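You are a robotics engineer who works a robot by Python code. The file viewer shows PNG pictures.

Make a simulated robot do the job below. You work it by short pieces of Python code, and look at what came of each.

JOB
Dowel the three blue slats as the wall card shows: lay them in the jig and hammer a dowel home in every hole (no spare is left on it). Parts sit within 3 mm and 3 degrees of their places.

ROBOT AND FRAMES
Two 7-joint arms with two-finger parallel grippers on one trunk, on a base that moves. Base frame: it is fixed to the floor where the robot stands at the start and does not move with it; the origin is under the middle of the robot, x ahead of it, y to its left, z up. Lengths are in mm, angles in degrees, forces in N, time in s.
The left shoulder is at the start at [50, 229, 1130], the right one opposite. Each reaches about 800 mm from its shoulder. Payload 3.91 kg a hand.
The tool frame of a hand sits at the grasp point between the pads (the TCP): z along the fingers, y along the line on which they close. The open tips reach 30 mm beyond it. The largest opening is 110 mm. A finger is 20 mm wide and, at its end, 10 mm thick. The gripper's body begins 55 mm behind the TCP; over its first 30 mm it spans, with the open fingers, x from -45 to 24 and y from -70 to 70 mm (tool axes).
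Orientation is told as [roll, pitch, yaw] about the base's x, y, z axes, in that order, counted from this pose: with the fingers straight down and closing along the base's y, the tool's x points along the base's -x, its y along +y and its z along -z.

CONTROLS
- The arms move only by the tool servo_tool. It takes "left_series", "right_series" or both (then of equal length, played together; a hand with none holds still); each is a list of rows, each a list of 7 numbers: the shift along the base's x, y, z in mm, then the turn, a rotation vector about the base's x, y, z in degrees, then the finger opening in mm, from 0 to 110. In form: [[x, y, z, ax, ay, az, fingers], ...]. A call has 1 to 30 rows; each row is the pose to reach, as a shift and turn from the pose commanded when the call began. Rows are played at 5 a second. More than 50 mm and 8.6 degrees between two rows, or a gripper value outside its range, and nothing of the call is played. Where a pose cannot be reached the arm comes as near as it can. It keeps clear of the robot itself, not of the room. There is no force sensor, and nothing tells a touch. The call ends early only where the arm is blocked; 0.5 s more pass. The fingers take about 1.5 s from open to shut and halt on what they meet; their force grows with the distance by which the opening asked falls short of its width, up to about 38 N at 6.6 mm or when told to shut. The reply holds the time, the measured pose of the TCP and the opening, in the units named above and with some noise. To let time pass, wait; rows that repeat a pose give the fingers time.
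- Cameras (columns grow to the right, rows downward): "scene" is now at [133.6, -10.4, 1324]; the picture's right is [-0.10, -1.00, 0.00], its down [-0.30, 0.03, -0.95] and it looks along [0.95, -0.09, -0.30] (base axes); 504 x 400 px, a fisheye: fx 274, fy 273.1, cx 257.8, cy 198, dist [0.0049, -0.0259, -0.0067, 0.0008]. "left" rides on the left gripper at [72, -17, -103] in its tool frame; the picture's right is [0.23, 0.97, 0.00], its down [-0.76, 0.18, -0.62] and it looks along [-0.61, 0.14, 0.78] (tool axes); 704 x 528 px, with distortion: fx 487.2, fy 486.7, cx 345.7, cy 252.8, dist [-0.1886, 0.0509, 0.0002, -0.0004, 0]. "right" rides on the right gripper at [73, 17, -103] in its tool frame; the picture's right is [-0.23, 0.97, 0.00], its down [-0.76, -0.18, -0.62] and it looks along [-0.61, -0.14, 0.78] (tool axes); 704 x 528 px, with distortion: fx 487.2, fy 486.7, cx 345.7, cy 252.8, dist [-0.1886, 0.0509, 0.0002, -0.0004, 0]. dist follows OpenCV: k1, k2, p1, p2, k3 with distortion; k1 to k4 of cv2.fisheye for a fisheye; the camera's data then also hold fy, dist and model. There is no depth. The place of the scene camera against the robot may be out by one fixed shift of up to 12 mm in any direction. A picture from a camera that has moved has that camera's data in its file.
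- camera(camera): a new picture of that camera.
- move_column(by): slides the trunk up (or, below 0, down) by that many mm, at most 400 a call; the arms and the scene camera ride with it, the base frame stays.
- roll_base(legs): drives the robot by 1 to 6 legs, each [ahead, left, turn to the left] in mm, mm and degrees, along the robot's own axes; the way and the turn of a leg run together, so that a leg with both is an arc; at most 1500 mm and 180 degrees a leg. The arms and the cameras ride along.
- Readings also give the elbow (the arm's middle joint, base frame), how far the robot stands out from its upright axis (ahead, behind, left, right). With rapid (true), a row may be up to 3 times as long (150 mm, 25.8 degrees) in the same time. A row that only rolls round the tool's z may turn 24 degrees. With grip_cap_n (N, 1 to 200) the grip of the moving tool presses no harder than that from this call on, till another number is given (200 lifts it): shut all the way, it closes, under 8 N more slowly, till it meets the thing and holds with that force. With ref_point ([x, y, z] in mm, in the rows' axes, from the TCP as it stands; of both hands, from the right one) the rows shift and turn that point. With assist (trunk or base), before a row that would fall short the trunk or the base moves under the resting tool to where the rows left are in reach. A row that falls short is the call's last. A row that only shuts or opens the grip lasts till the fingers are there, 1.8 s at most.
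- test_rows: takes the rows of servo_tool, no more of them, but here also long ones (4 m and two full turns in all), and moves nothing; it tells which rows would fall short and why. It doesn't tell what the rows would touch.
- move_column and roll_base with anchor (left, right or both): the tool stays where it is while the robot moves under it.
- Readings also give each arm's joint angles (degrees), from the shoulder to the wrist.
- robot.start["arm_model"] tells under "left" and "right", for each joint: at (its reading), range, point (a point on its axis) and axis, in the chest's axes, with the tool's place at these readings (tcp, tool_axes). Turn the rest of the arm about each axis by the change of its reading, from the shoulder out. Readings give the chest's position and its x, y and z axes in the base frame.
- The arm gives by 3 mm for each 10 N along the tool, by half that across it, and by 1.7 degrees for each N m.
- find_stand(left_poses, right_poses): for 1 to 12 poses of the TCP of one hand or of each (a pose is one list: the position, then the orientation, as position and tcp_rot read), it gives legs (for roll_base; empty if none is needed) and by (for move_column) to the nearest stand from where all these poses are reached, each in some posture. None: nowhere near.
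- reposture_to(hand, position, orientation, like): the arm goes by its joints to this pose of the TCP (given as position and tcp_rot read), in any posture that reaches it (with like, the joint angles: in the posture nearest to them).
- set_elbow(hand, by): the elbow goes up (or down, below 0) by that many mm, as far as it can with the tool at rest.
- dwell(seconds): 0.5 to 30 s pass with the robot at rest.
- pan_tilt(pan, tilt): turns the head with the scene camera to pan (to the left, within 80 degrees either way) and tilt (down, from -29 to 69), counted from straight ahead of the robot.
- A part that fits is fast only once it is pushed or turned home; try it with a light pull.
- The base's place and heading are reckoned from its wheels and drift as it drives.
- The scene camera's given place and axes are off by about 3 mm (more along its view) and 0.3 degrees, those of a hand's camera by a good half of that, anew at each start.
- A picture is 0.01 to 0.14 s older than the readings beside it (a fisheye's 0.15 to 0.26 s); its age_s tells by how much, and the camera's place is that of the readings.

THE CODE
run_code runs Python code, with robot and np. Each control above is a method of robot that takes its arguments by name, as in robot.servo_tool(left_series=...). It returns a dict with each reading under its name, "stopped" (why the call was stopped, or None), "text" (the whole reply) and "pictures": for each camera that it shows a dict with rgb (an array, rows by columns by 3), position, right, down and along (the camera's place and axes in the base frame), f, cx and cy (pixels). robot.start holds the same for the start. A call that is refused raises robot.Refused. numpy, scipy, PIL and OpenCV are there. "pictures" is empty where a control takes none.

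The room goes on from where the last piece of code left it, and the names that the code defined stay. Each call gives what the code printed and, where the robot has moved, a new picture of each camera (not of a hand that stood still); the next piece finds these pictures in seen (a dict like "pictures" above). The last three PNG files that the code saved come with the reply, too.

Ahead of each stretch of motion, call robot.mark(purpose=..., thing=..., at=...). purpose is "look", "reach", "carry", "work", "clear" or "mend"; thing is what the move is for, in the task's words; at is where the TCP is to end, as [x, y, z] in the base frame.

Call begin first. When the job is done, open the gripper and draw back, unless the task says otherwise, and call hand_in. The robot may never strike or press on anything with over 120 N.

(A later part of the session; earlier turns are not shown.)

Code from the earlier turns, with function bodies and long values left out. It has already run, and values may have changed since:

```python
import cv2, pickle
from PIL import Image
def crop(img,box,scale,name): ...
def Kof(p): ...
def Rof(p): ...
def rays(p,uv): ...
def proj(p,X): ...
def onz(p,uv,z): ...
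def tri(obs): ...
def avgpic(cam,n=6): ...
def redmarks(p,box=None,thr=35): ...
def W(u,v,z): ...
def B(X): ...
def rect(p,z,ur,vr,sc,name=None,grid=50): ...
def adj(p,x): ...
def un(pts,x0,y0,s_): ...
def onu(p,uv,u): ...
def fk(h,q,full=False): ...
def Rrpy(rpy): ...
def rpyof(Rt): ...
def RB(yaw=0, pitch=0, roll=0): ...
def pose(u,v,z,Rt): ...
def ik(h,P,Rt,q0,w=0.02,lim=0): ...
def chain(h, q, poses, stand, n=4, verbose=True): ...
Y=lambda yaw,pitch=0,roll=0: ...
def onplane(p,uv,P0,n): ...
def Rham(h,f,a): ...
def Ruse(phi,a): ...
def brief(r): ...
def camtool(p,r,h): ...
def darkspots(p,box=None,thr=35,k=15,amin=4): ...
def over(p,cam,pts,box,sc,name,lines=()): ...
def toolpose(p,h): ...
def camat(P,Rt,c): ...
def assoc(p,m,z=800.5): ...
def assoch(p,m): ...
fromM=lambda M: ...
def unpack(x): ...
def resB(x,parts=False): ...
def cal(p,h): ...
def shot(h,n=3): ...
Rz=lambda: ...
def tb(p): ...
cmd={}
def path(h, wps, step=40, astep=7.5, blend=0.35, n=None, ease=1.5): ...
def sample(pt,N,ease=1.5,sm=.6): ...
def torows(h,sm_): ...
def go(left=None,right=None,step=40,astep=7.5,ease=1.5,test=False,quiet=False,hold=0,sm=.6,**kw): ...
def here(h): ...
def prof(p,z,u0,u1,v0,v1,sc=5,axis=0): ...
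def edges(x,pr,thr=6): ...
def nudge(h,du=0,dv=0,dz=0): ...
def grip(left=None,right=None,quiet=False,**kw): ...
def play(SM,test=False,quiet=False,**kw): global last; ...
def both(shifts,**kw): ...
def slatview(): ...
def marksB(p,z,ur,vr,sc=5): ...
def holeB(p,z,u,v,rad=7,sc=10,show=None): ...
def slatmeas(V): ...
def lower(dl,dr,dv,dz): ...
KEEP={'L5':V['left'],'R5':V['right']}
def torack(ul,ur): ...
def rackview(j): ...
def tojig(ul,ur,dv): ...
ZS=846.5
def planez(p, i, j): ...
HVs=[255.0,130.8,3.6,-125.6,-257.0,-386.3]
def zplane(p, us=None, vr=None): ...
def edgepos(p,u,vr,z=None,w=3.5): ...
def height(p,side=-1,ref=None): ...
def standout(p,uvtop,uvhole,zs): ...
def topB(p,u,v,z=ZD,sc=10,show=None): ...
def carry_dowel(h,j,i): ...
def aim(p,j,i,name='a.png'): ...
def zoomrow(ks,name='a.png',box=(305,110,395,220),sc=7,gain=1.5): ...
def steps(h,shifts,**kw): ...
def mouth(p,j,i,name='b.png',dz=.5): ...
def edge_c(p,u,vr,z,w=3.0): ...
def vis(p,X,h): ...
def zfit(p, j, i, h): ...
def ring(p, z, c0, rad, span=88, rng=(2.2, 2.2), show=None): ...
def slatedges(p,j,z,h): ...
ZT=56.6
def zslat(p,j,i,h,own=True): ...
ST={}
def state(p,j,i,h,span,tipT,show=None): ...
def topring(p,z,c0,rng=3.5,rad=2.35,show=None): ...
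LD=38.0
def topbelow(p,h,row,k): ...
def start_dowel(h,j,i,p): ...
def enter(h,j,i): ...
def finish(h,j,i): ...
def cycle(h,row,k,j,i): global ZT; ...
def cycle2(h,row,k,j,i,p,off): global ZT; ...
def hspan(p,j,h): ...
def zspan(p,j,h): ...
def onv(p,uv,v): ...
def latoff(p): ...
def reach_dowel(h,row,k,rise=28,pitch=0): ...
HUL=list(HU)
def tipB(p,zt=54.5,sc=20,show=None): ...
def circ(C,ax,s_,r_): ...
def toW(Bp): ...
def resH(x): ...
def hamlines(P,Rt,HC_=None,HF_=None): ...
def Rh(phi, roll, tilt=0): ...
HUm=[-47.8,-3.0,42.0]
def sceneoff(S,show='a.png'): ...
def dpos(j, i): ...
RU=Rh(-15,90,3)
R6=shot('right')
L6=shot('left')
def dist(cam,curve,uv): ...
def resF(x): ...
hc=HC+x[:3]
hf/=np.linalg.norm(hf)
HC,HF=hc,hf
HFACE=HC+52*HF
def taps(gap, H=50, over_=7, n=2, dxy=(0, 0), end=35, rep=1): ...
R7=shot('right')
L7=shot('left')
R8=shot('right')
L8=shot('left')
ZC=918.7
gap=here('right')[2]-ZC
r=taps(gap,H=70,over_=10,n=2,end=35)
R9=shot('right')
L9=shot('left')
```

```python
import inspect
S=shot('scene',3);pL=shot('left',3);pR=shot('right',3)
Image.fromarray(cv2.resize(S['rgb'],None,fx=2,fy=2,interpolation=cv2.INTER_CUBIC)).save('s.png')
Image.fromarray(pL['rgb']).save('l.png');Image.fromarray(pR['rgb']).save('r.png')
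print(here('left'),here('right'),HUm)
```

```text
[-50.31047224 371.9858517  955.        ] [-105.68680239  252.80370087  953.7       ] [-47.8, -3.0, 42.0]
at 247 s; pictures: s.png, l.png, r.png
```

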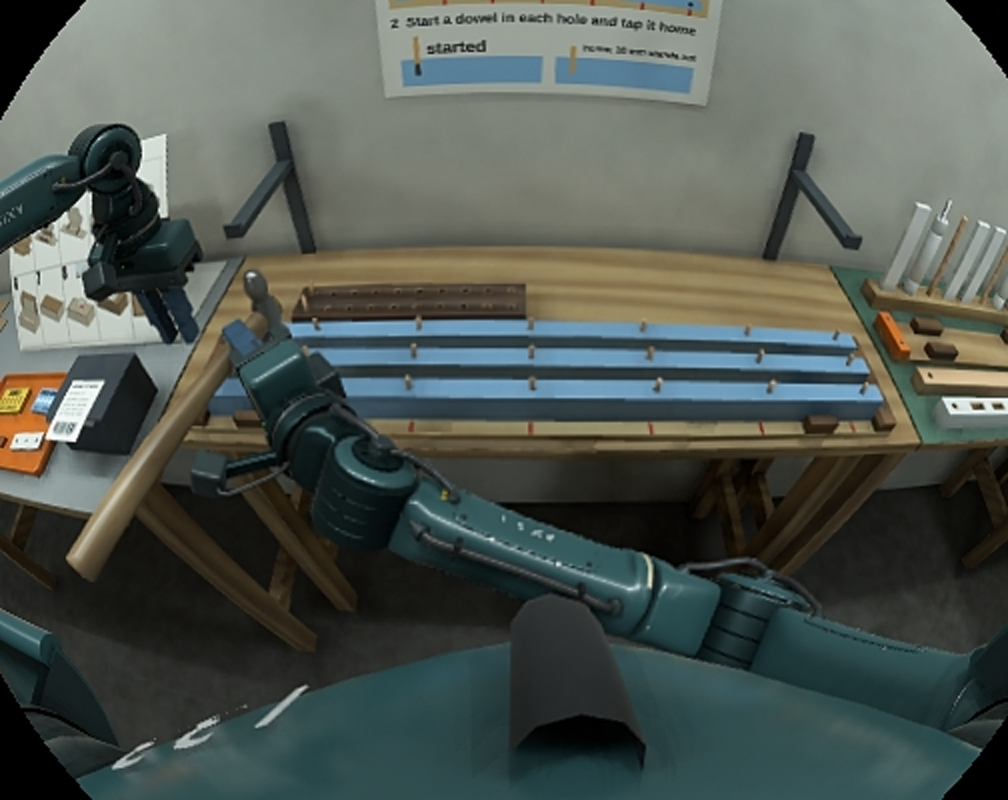

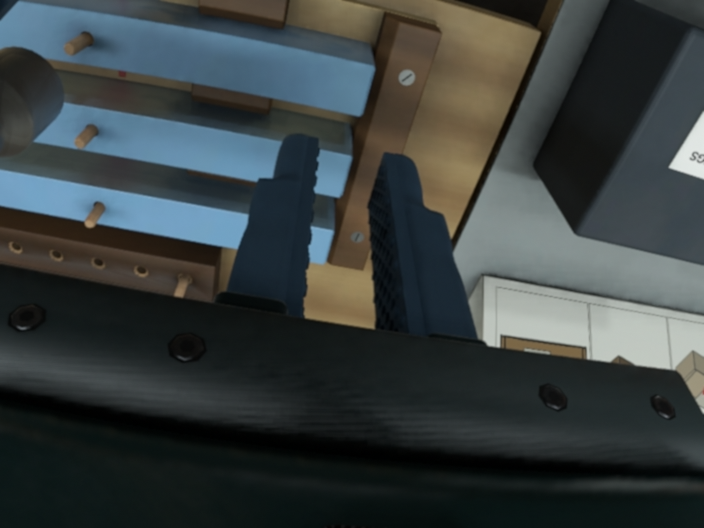

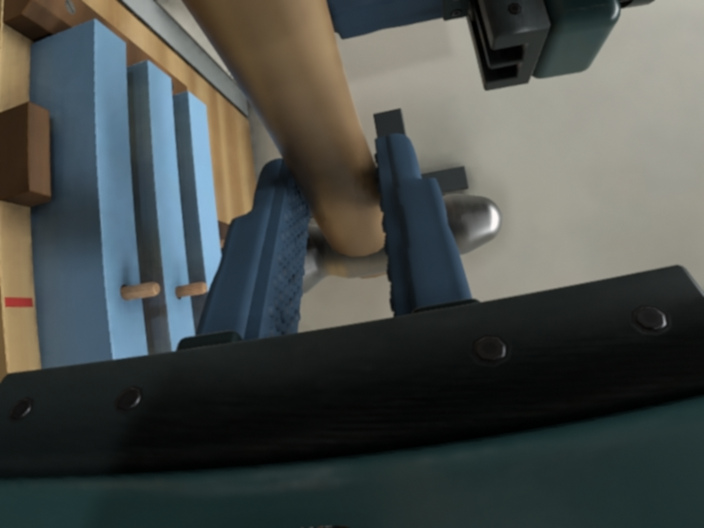

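```python
print(list(KEEP.keys()))
p0=robot.start['pictures']['scene']['rgb']
S8=avgpic('scene',12)
a=cv2.resize(S8['rgb'][0:60,180:370],None,fx=7,fy=7,interpolation=cv2.INTER_LANCZOS4);Image.fromarray(a).save('a.png')
Image.fromarray(cv2.resize(p0,None,fx=2,fy=2,interpolation=cv2.INTER_CUBIC)).save('b.png')
```

```text
['L5', 'R5', 'leftrack1', 'rightrack1', 'L6', 'R6', 'L7', 'R7', 'leftrack2', 'rightrack2', 'L8', 'R8', 'L9', 'R9', 'Lt1', 'Lt2', 'Lt3', 'Lh1', 'Lh2', 'Lh3', 'Lh4', 'Lh5', 'Lh6', 'Lt4', 'Lh7', 'Lh8', 'Lh9', 'Lh10', 'Lh11', 'Lh12', 'Lh13', 'Lh14', 'Lh15', 'Lh16', 'Lh17', 'at12', 'at13', 'in11', 'at14', 'in12', 'at03', 'in20', 'at04', 'in21', 'at05', 'in22', 'S4', 'Rt1', 'at15', 'in03', 'at16', 'in04', 'at17', 'in05', 'at18', 'in15', 'at19', 'in14', 'at06', 'in13', 'at07', 'in25', 'at08', 'in24', 'at09', 'in23', 'Rham0', 'Rham1', 'Rham2', 'Rham3']
at 247 s; pictures: a.png, b.png
```

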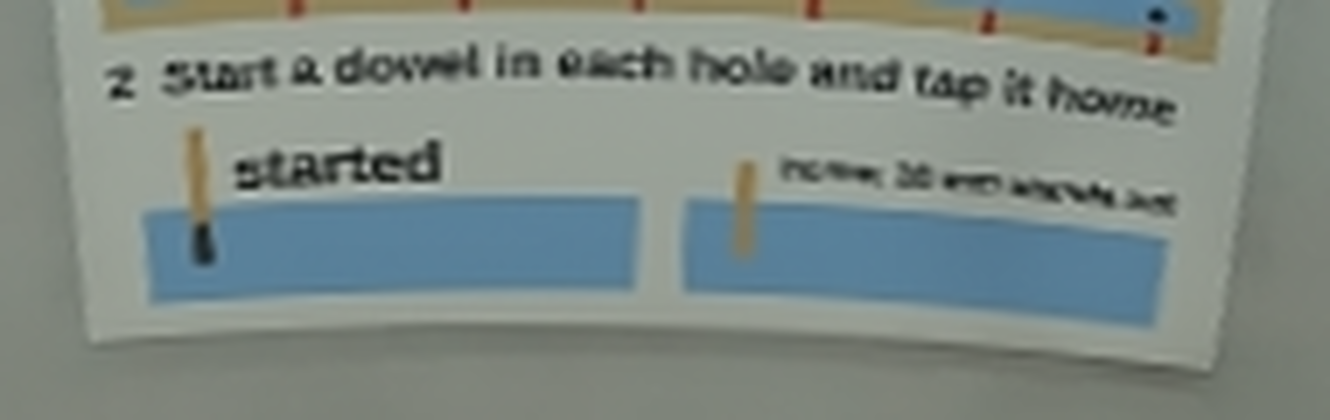

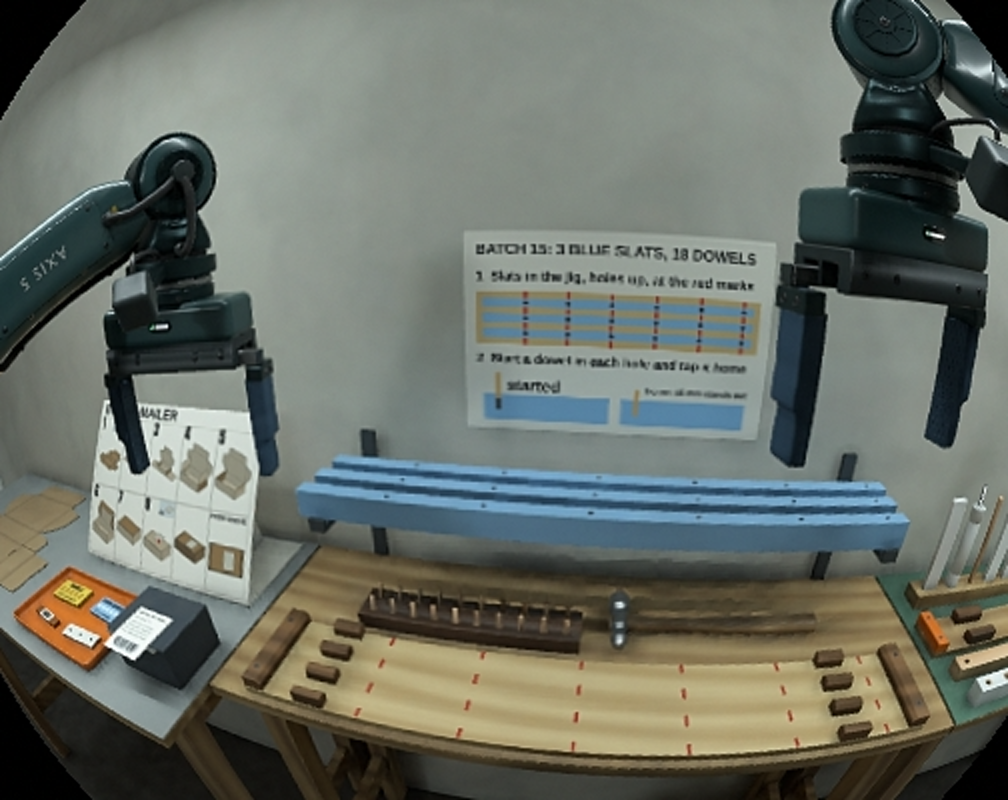

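```python
ims=[]
for k in ['Lh%d'%i for i in range(1,18)]:
    p=KEEP[k];c=cv2.resize(p['rgb'][70:270,250:450],None,fx=1.3,fy=1.3,interpolation=cv2.INTER_CUBIC);c=(255*(c/255.)**.7).astype(np.uint8)
    cv2.putText(c,k+' '+str(np.round(B(p['P']),0).astype(int).tolist()),(3,14),0,.45,(255,255,0),1);ims.append(c)
ims.append(ims[0]*0)
Image.fromarray(np.vstack([np.hstack(ims[i*6:i*6+6]) for i in range(3)])).save('a.png')
```

```text
at 247 s; pictures: a.png
```

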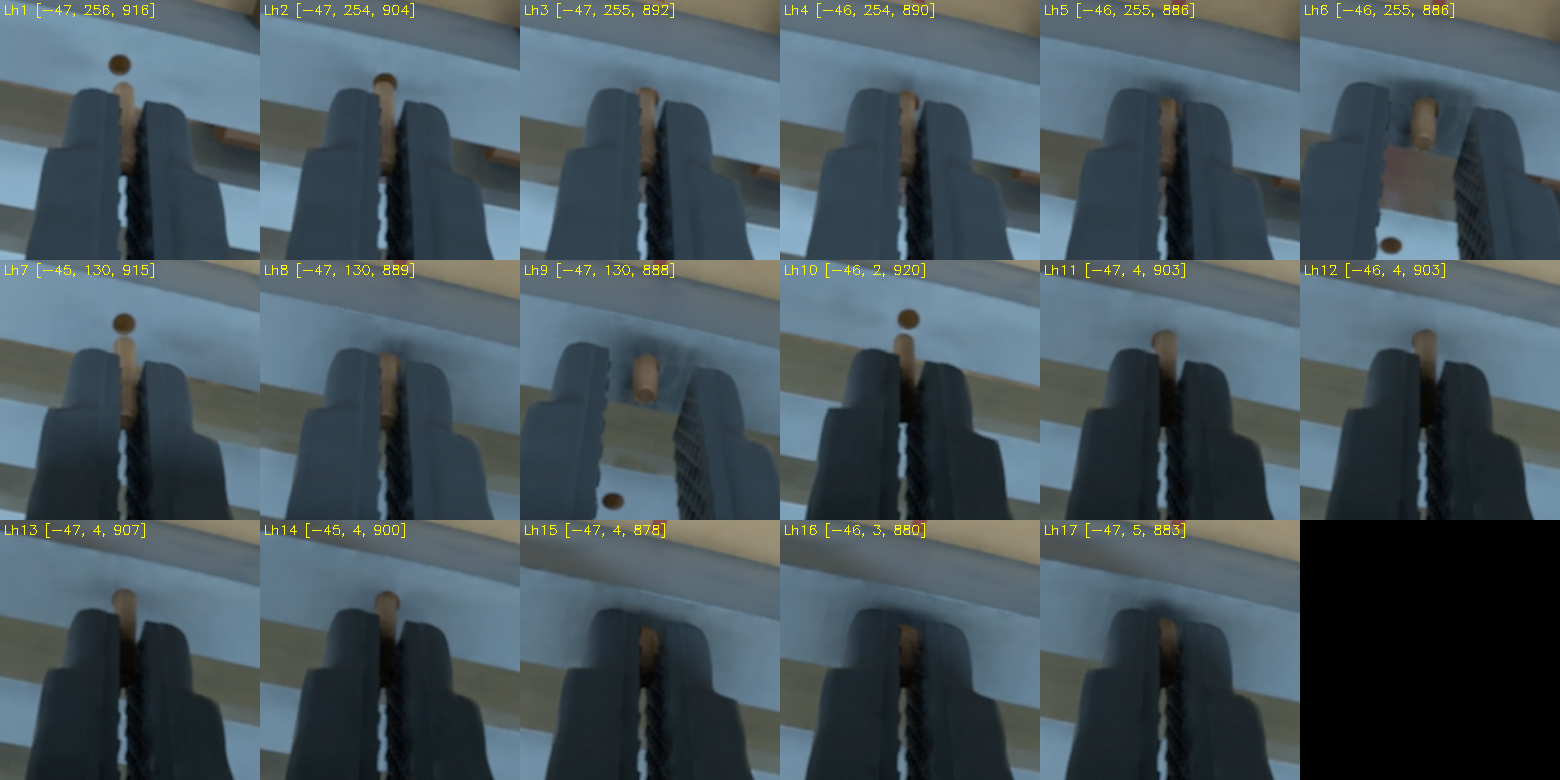

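```python
OFFH=here('right')[:2]-dpos(0,0)[:2];print(OFFH,LD)
def hpos(j,i,gap,dz=0): return np.r_[dpos(j,i)[:2]+OFFH,ZC+gap+dz]
def drum(seq,H=70,over_=10,n=2,end=40,dz=0,test=False):
    P=here('right');rows=[]
    for k,(j,i) in enumerate(seq):
        T=hpos(j,i,H,dz);L=hpos(j,i,-over_,dz);m=max(1,int(np.ceil(np.linalg.norm((T-P)[:2])/47)))
        if k==0: m+=1
        rows+=[P+(T-P)*(a+1)/m for a in range(m)]
        for b in range(n):
            rows+=[L,L]
            if b<n-1: rows+=[T,T]
        P=T if k<len(seq)-1 else hpos(j,i,end,dz);rows+=[P]
    rows+=[P]
    SM={'right':[(W(*r_),cmd['right'][1],cmd['right'][2]) for r_ in rows]}
    if test: print(np.round(rows,1));return play(SM,True,rapid=True) if False else rows
    return play(SM,False,False,rapid=True)
robot.mark(purpose="work",thing="hammer the first dowels of the middle and back slats home",at=[float(x) for x in W(*hpos(2,0,40))])
r=drum([(1,0),(2,0)])
pL=shot('left');pR=shot('right');KEEP['Rh20']=pR
over(pL,pL,[W(*dpos(j,0)) for j in range(3)],(0,0,300,320),3,'a.png',hamlines(pR['P'],pR['Rt']))
```

```text
[-57.37440239  -3.39629913] 38.0
t 251.5 stopped None
  left [-50.9 371.5 955.5] [0.1 0.  0.4] w 18.3 q [114, 57, -121, 90, -77, 80, -152] elb [-323.  492. 1192.]
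  right [-14.6 256.  955.6] [ 88.3   0.9 -44.7] w 23.9 q [42, -10, -62, 76, -23, -26, 145] elb [-276. -149.  906.]
  base [53.4, 18.9, -13.5] chest [54.4, 17.2, 1128.4]
at 251 s; pictures: scene, right, a.png
```

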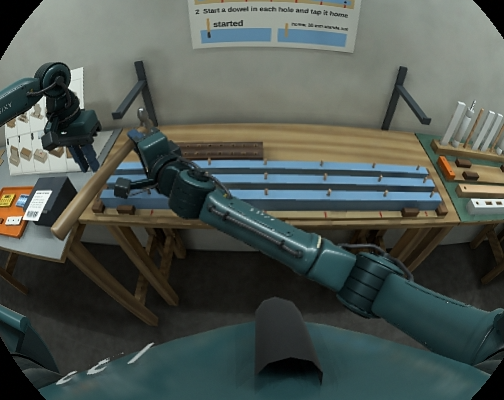

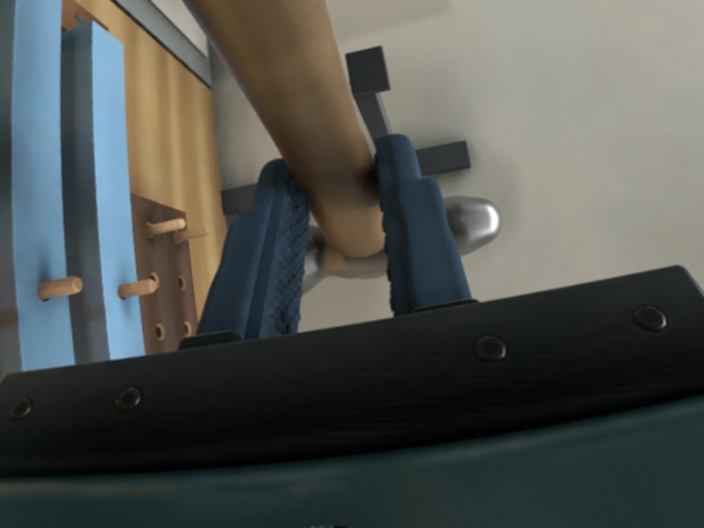

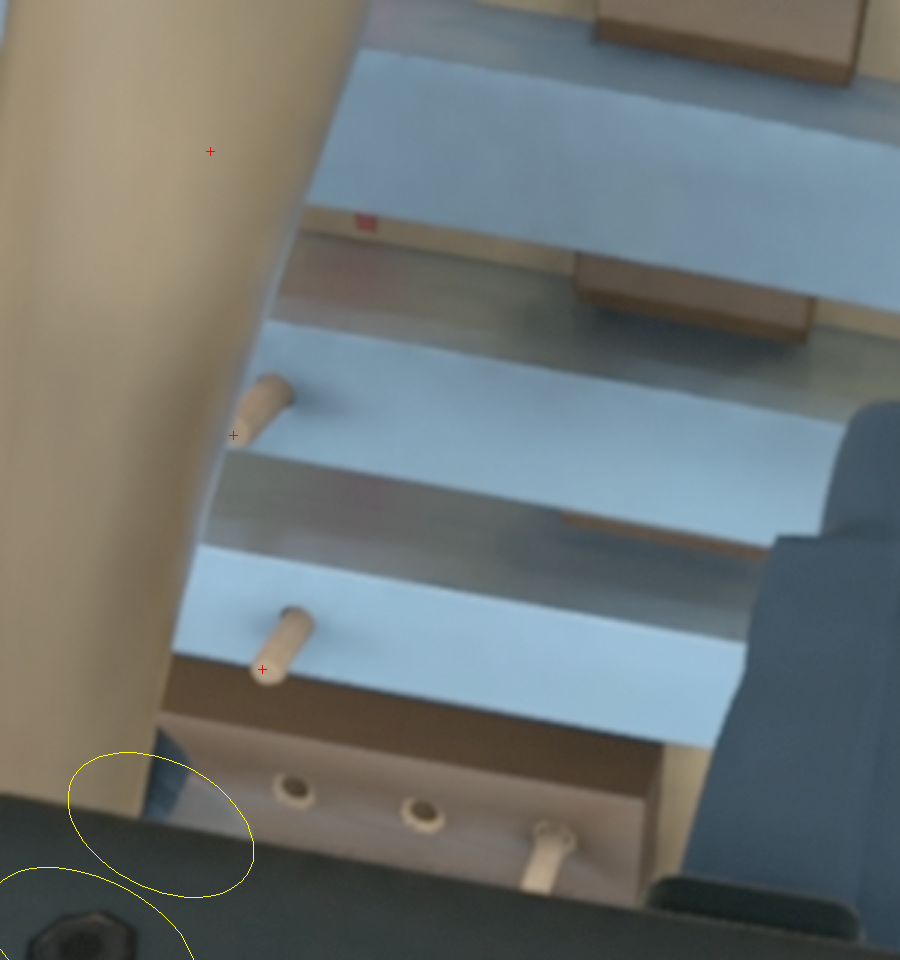

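```python
robot.mark(purpose="reach",thing="the first hammered dowel, for a light pull",at=[float(x) for x in W(-47,255.5,881)])
r=go(right=[(hpos(0,1,40),None,None)],left=[((-48,262,935),None,None,30),((-47,255.5,898),None,None,20)],step=28)
HU=HUL
pL=shot('left');KEEP['pt0']=pL
print(B(pL['P']),height(pL))
over(pL,pL,[W(*dpos(0,0)),W(*(dpos(0,0)-[0,0,16])),pL['P']+pL['Rt']@np.array([0,0,30.]),W(*B(pL['P'])[:2],846.5)],(250,60,450,260),5,'a.png')
```

```text
t 253.2 stopped None
  left [-44.4 255.  898.3] [ 0.1 -0.   0.5] w 18.3 q [106, 44, -120, 94, -79, 71, -135] elb [-262.  440. 1181.]
  right [-104.3  128.5  956.3] [ 88.3   0.9 -44.7] w 23.9 q [30, 15, -64, 114, -20, -38, 142] elb [-317. -280.  869.]
  base [53.4, 18.9, -13.5] chest [54.4, 17.1, 1127.7]
[-43.4975605  256.45805786 895.61420238] 50.650720579380106
at 253 s; pictures: scene, right, left, a.png
```

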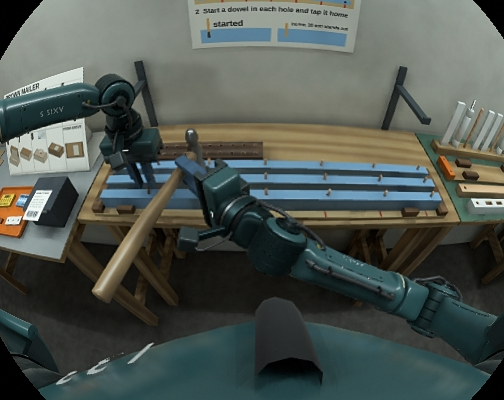

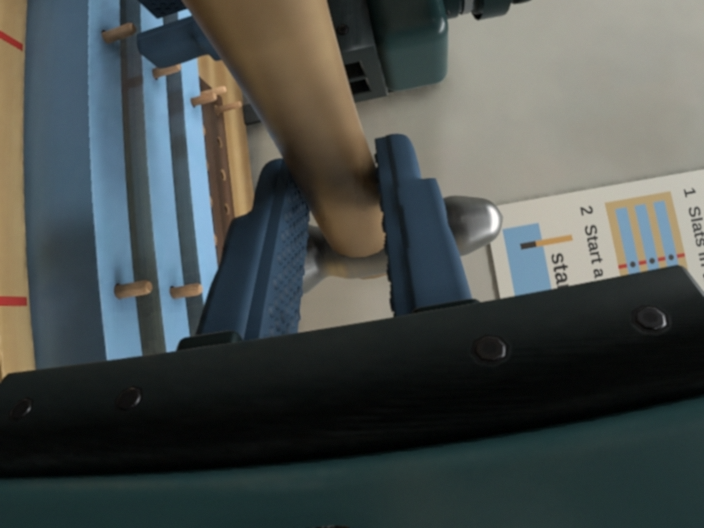

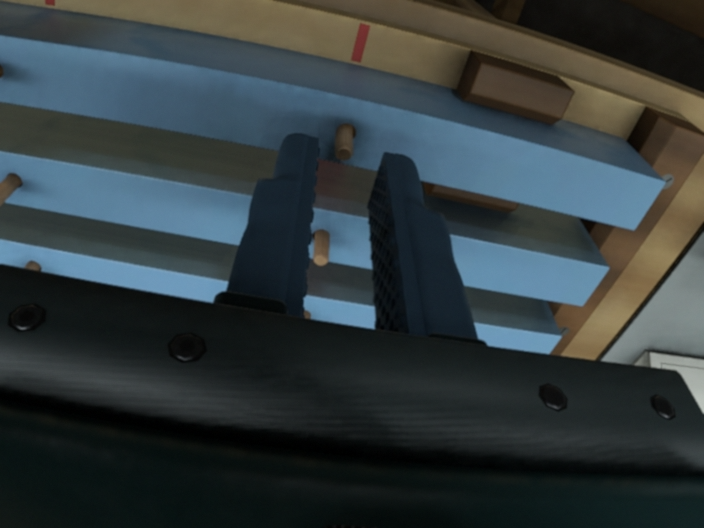

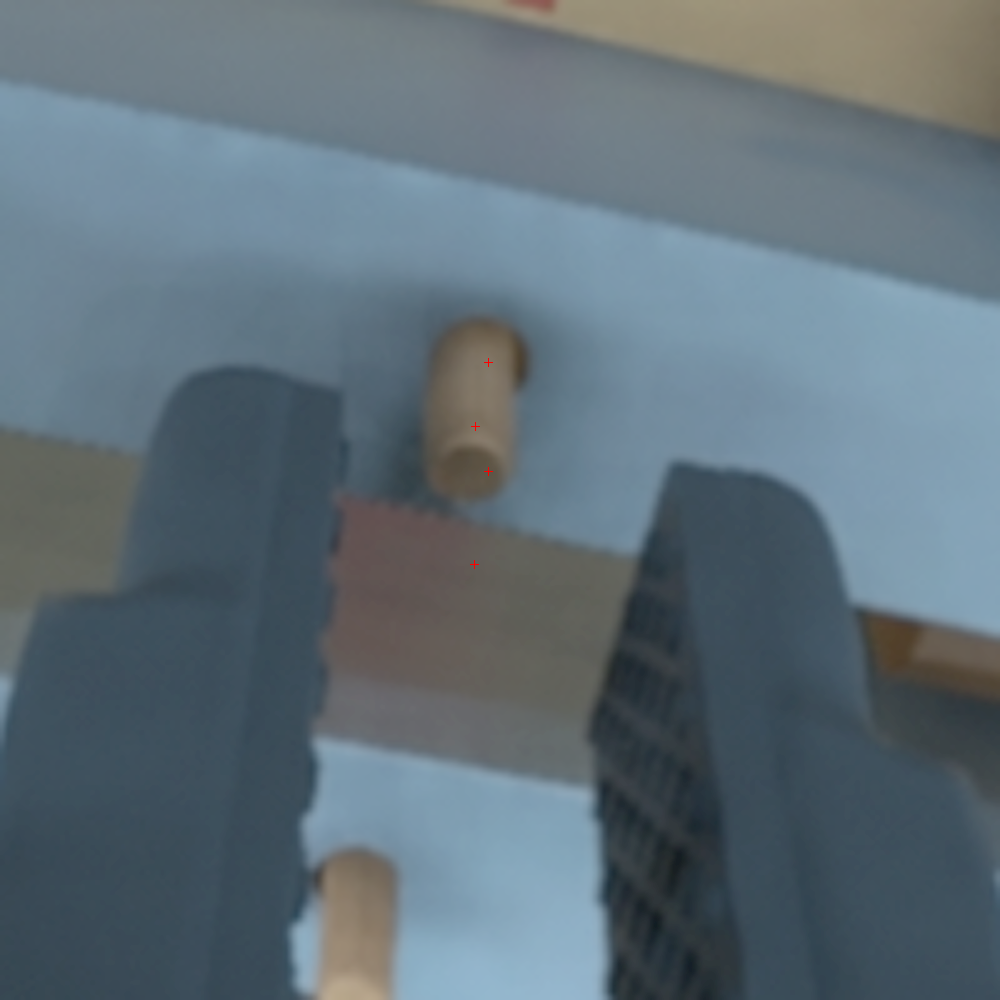

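```python
h_=height(pL);zs=pL['P'][2]-h_
px=lambda x,y,box=(250,60),sc=5:np.array([[(x+.5)/sc-.5+box[0],(y+.5)/sc-.5+box[1]]])
H_=B(onz(pL,px(480,362),zs)[0]);T_=B(pL['P']);print(H_,T_,h_, standout(pL,px(468,470),px(478,362),zs))
d=H_[:2]-T_[:2]
r=go(left=[(nudge('left',d[0]*.8,d[1]*.8,-(h_-35.0)),None,14)],step=9)
pL=shot('left');pR=shot('right');print(height(pL),latoff(pL))
a=over(pL,pL,[pL['P']+pL['Rt']@np.array([0,0,30.])],(280,90,420,230),5,None);b=over(pR,pR,[],(80,0,220,140),5,None);Image.fromarray(np.hstack([a,b])).save('a.png');KEEP['pt1']=pL;KEEP['pt1R']=pR
```

```text
[-47.53070037 255.83201078 844.9634818 ] [-43.4975605  256.45805786 895.61420238] 50.650720579380106 (np.float64(16.06842808599731), array([-47.5 , 255.7 , 844.96]), array([-47.37, 255.12, 861.03]))
t 254.4 stopped None
  left [-49.8 254.2 882.9] [0.2 0.  0.3] w 14.4 q [105, 44, -121, 95, -81, 69, -134] elb [-261.  443. 1179.]
  right [-103.9  128.7  956.4] [ 88.3   0.9 -44.7] w 23.9 q [30, 15, -64, 114, -20, -38, 142] elb [-321. -281.  870.]
  base [53.4, 18.9, -13.5] chest [54.3, 17.2, 1127.7]
35.94728627625591 (array([ 0.        , -0.05131248]), np.float64(5.4999999999999805))
at 254 s; pictures: scene, left, a.png
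```

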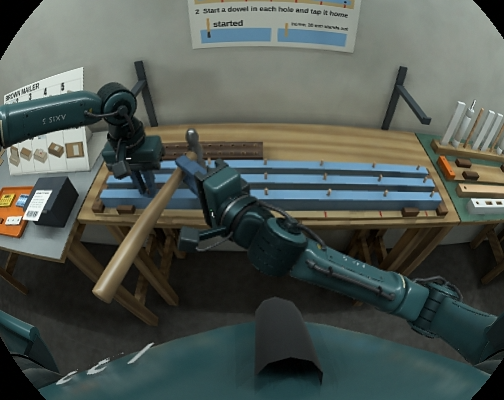

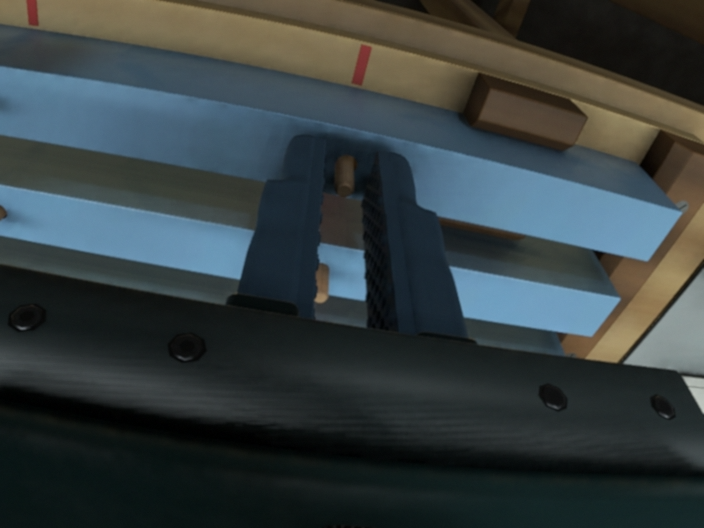

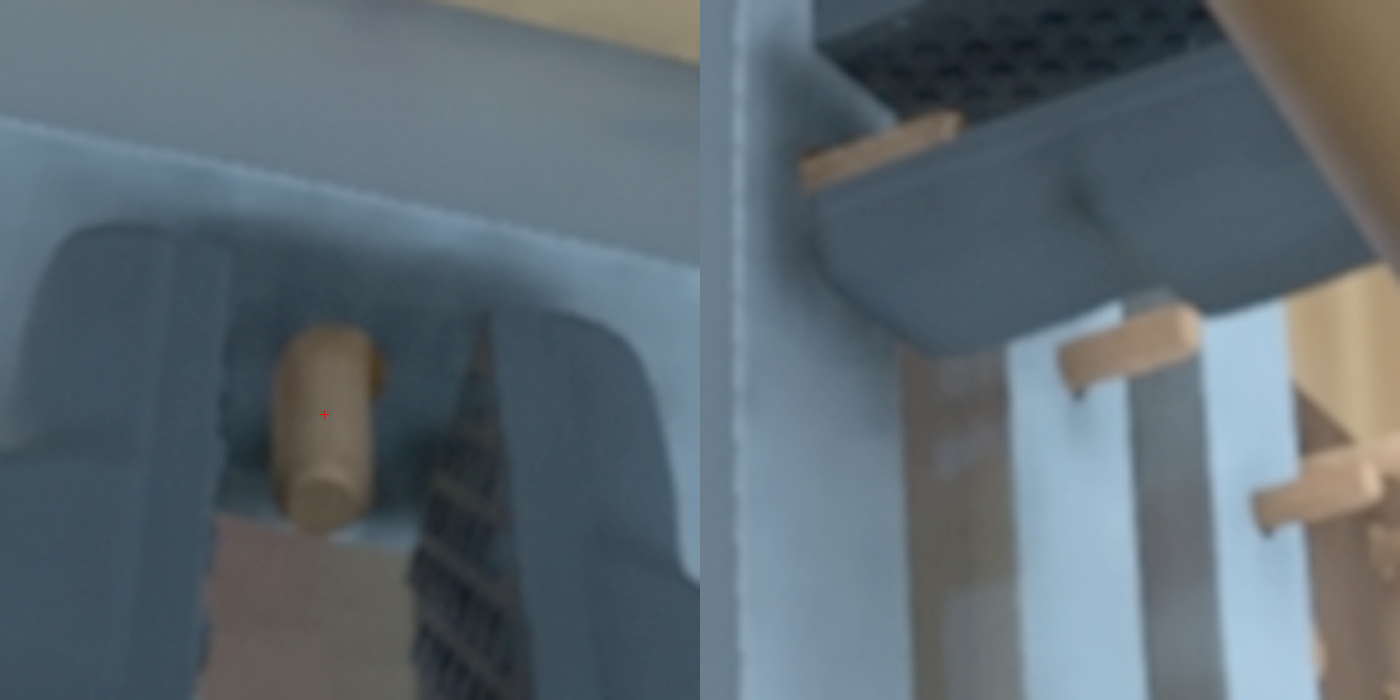

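```python
robot.mark(purpose="work",thing="light pull on the hammered dowel",at=[float(x) for x in W(*nudge('left',0,0,5))])
r=grip(left=3)
p1=shot('left');q1=shot('right')
r=steps('left',[(0,0,2.5),(0,0,5)]);brief(r)
p2=shot('left');q2=shot('right');print(height(p1),height(p2))
Image.fromarray(np.vstack([np.hstack([over(p,p,[],(280,90,420,200),5,None),over(q,q,[],(80,0,220,110),5,None)]) for p,q in ((p1,q1),(p2,q2))])).save('a.png')
```

```text
t 255.0 stopped None
  left [-49.7 254.4 882.7] [0.1 0.  0.3] w 4.8 q [105, 44, -121, 95, -80, 69, -134] elb [-261.  443. 1179.]
  right [-103.9  128.8  956.4] [ 88.3   0.9 -44.7] w 23.9 q [30, 15, -64, 114, -20, -38, 142] elb [-321. -281.  870.]
  base [53.4, 18.9, -13.5] chest [54.3, 17.2, 1127.7]
t 256.0 stopped None
  left [-51.4 254.8 887.9] [0.2 0.  0.3] w 4.8 q [105, 44, -121, 95, -80, 70, -134] elb [-260.  443. 1182.]
  right [-103.9  128.7  956.3] [ 88.3   0.9 -44.9] w 23.9 q [30, 15, -64, 114, -20, -38, 142] elb [-321. -281.  870.]
  base [53.4, 18.9, -13.5] chest [54.4, 17.2, 1127.7]
35.69115029207549 41.07381428698392
at 256 s; pictures: scene, left, a.png
```

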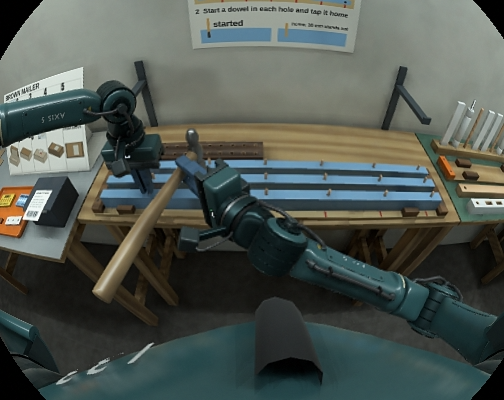

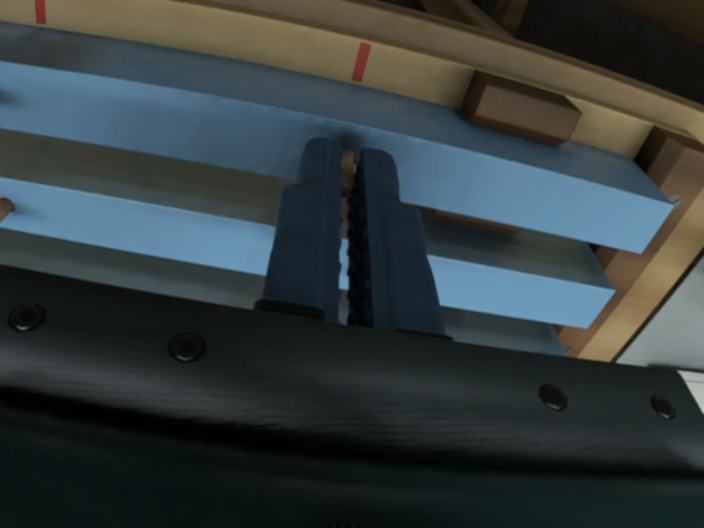

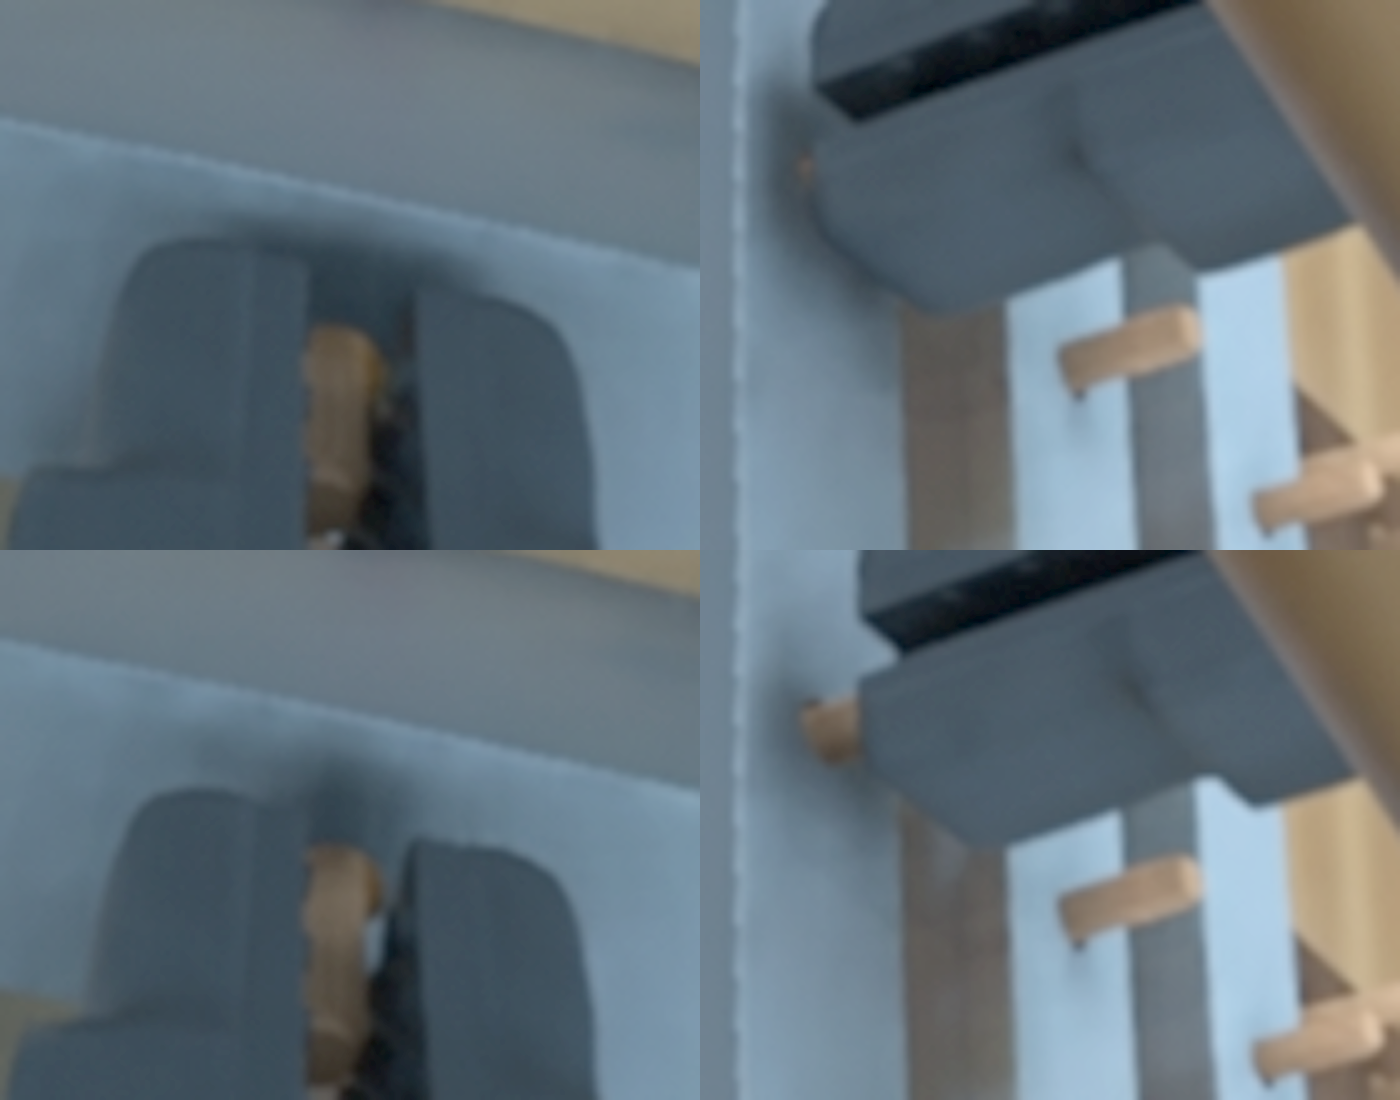

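```python
print(ZT,ST.keys(),ST['tipT'],ZS)
crop(q2['rgb'],(480,160,704,310),6,'a.png')
```

```text
54.1 dict_keys(['pA', 'tipT', 'sh', 'corA', 'pB', 'pC', 'E']) [ 0.12938161 -0.25244643 54.10065557] 846.5
at 256 s; pictures: a.png
```

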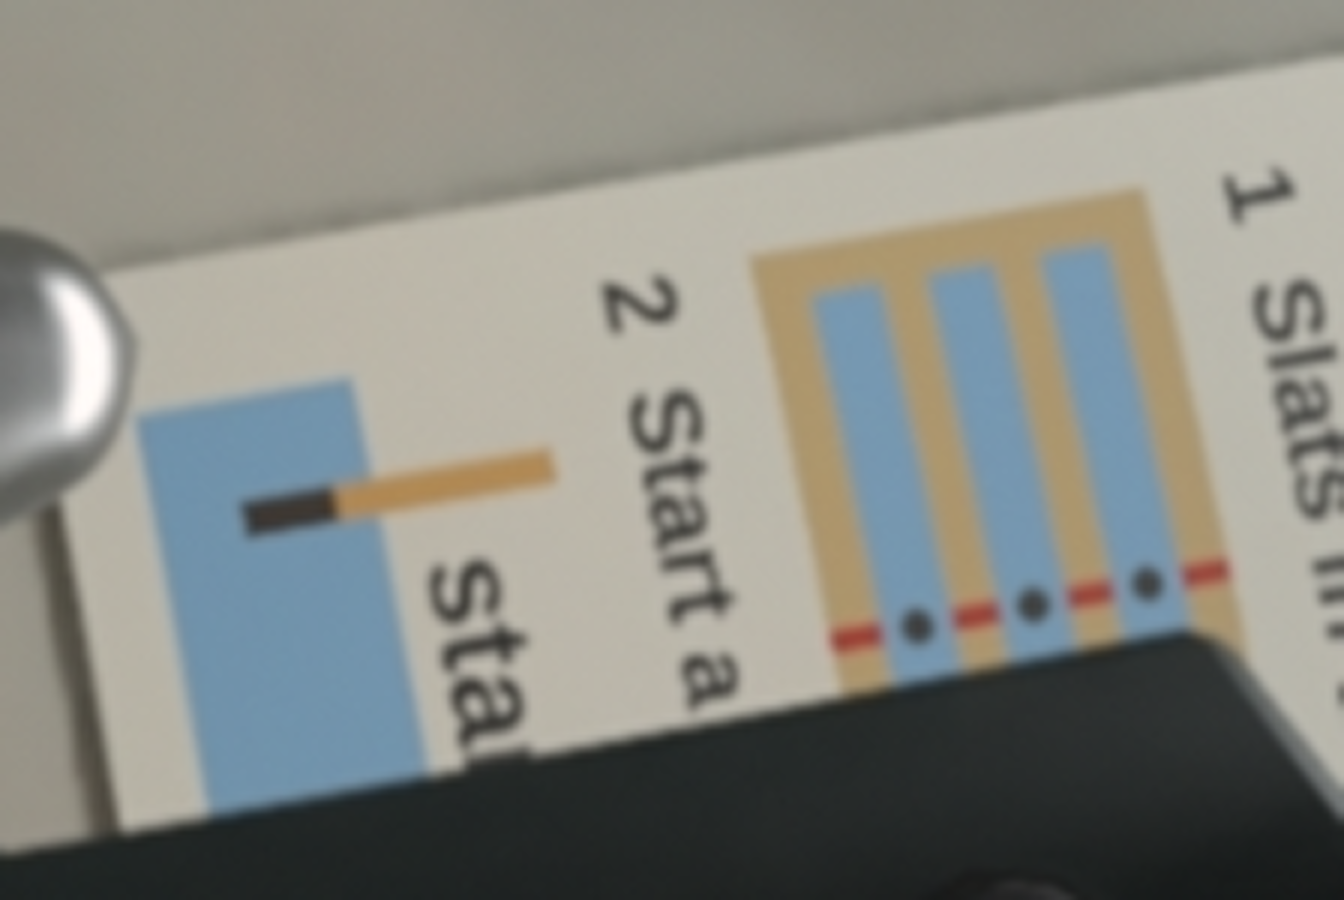

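```python
robot.mark(purpose="mend",thing="lift the loose dowel clear and start it anew",at=[float(x) for x in W(*nudge('left',0,0,29))])
r=go(left=[(nudge('left',0,0,29),None,None)],step=12)
p=shot('left');q=shot('right');ZT=35.7-16+LD
h='left';j=i=0
zs,es,ze=zslat(p,j,i,h);sh=[];cz=p['position'][2];cu=B(p['position'])[0]
ST['E']={(a,b):cu+(c-cu)*(cz-zs)/(cz-846) for a,b,c in hspan(p,j,h)}
t,sc_,off=tipB(p,zt=ZT,show=sh);ho,s_=ring(p,zs,(HU[j]-.5,HVs[i]),3.25,rng=(3.2,3.6),show=sh)
tipT=p['Rt'].T@(W(*t)-p['P'])+[.1,0,0];t=B(p['P']+p['Rt']@tipT);gap=t[2]-zs;cor=ho-t[:2]
print('A zs %.2f'%zs,es,ze,height(p),p['P'][2]-zs,'tip',np.round(tipT,2),'%.1f'%sc_,'hole',np.round(ho,2),'%.1f'%s_,'gap %.1f'%gap,'cor',np.round(cor,2),len(ST['E']))
Image.fromarray(np.hstack([cv2.resize(x,(400,400)) for x in sh])).save('b.png')
Image.fromarray(np.hstack([over(p,p,[],(280,70,420,210),5,None),over(q,q,[],(80,0,220,140),5,None)])).save('a.png')
```

```text
t 257.1 stopped None
  left [-50.8 255.7 917.2] [0.1 0.  0.3] w 4.8 q [108, 45, -119, 96, -78, 73, -134] elb [-265.  446. 1191.]
  right [-104.   128.6  956.3] [ 88.3   0.8 -44.8] w 23.9 q [30, 15, -64, 114, -20, -38, 142] elb [-321. -281.  870.]
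  base [53.4, 18.9, -13.5] chest [54.3, 17.2, 1127.7]
A zs 846.57 [846.49] 846.9 70.32173482861973 70.83845273104657 tip [-1.80e-01 -4.00e-02  5.77e+01] 5.6 hole [-49.4  255.35] 7.6 gap 13.1 cor [1.16 0.62] 10
at 257 s; pictures: scene, left, b.png, a.png
```

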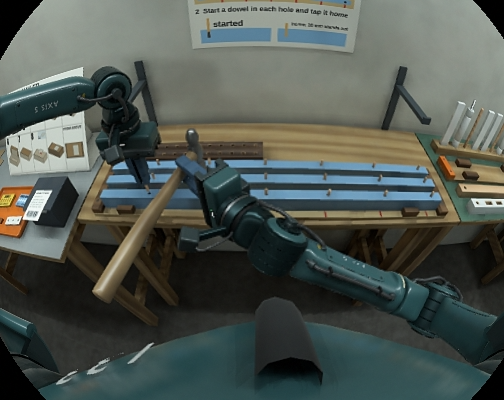

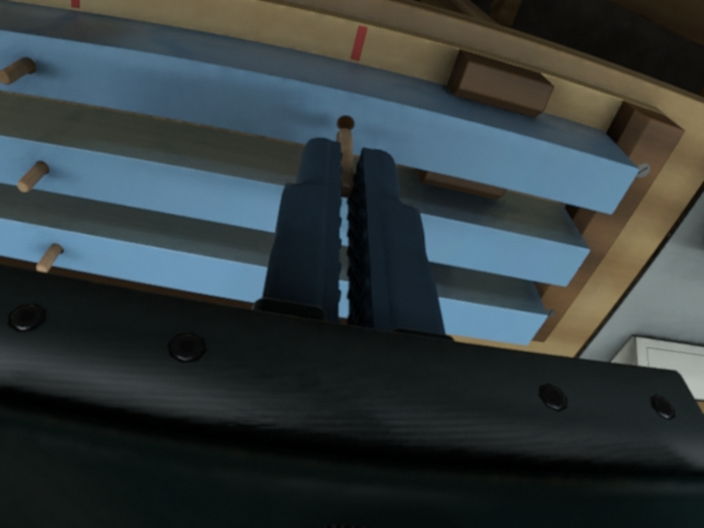

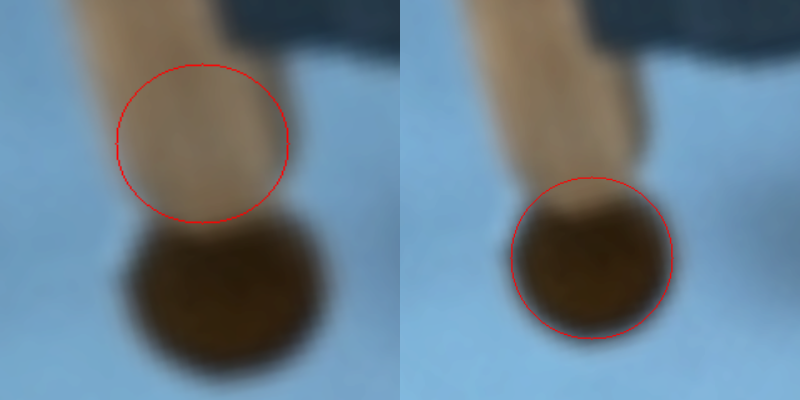

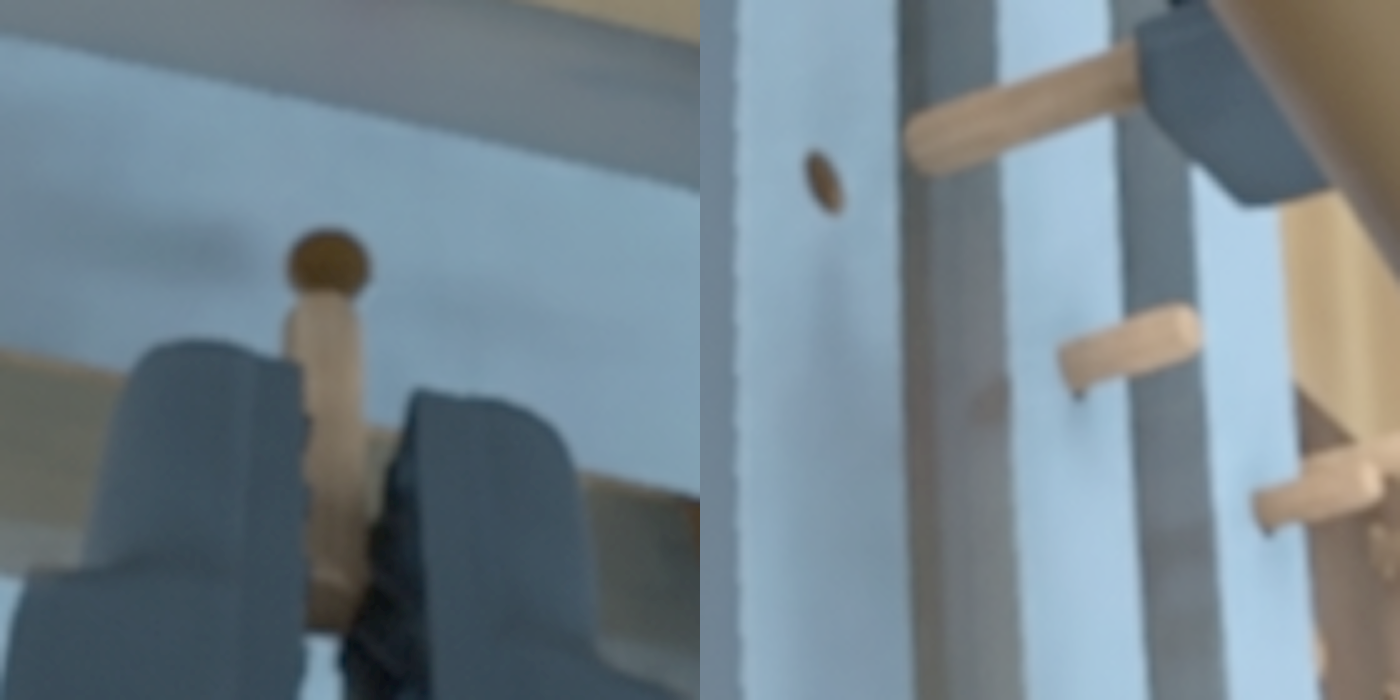

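```python
robot.mark(purpose="work",thing="start the dowel in the front slat's first hole",at=[float(x) for x in W(*nudge('left',0,0,-18.5))])
go(left=[(nudge('left',cor[0]-.3,cor[1],-(gap-4.2)),None,None)],step=10,quiet=True)
p=shot(h);zs=zspan(p,j,h);t=B(p['P']+p['Rt']@tipT);gap=t[2]-zs
ho,s_=ring(p,zs,(HU[j]-2,HVs[i]),3.25,rng=(3.2,3.6),show=sh);cor=ho-t[:2];ed=slatedges(p,j,zs,h)
print('B zs %.2f'%zs,'hole',np.round(ho,2),'%.1f'%s_,'mid %.2f'%ed.mean(),'gap %.1f'%gap,'cor',np.round(cor,2),height(p))
q=shot('right')
Image.fromarray(np.hstack([over(p,p,[],(280,70,420,210),5,None),over(q,q,[],(80,0,220,140),5,None)])).save('a.png')
```

```text
edge residual [((-1, 0), -12.3), ((-1, 0), 12.3), ((-1, 1), -12.3), ((-1, 1), 12.3), ((-1, 2), -12.3), ((1, 0), -12.3), ((1, 0), 12.3), ((1, 1), -12.3), ((1, 1), 12.3), ((1, 2), -12.3)] [-0.5  -0.21 -0.02  0.27  0.45 -0.05  0.23  0.49  0.75 -1.42]
B zs 845.54 hole [-48.9  256.25] 7.5 mid -49.07 gap 4.3 cor [-0.41 -0.48] 61.54556890746471
at 258 s; pictures: scene, left, a.png
```

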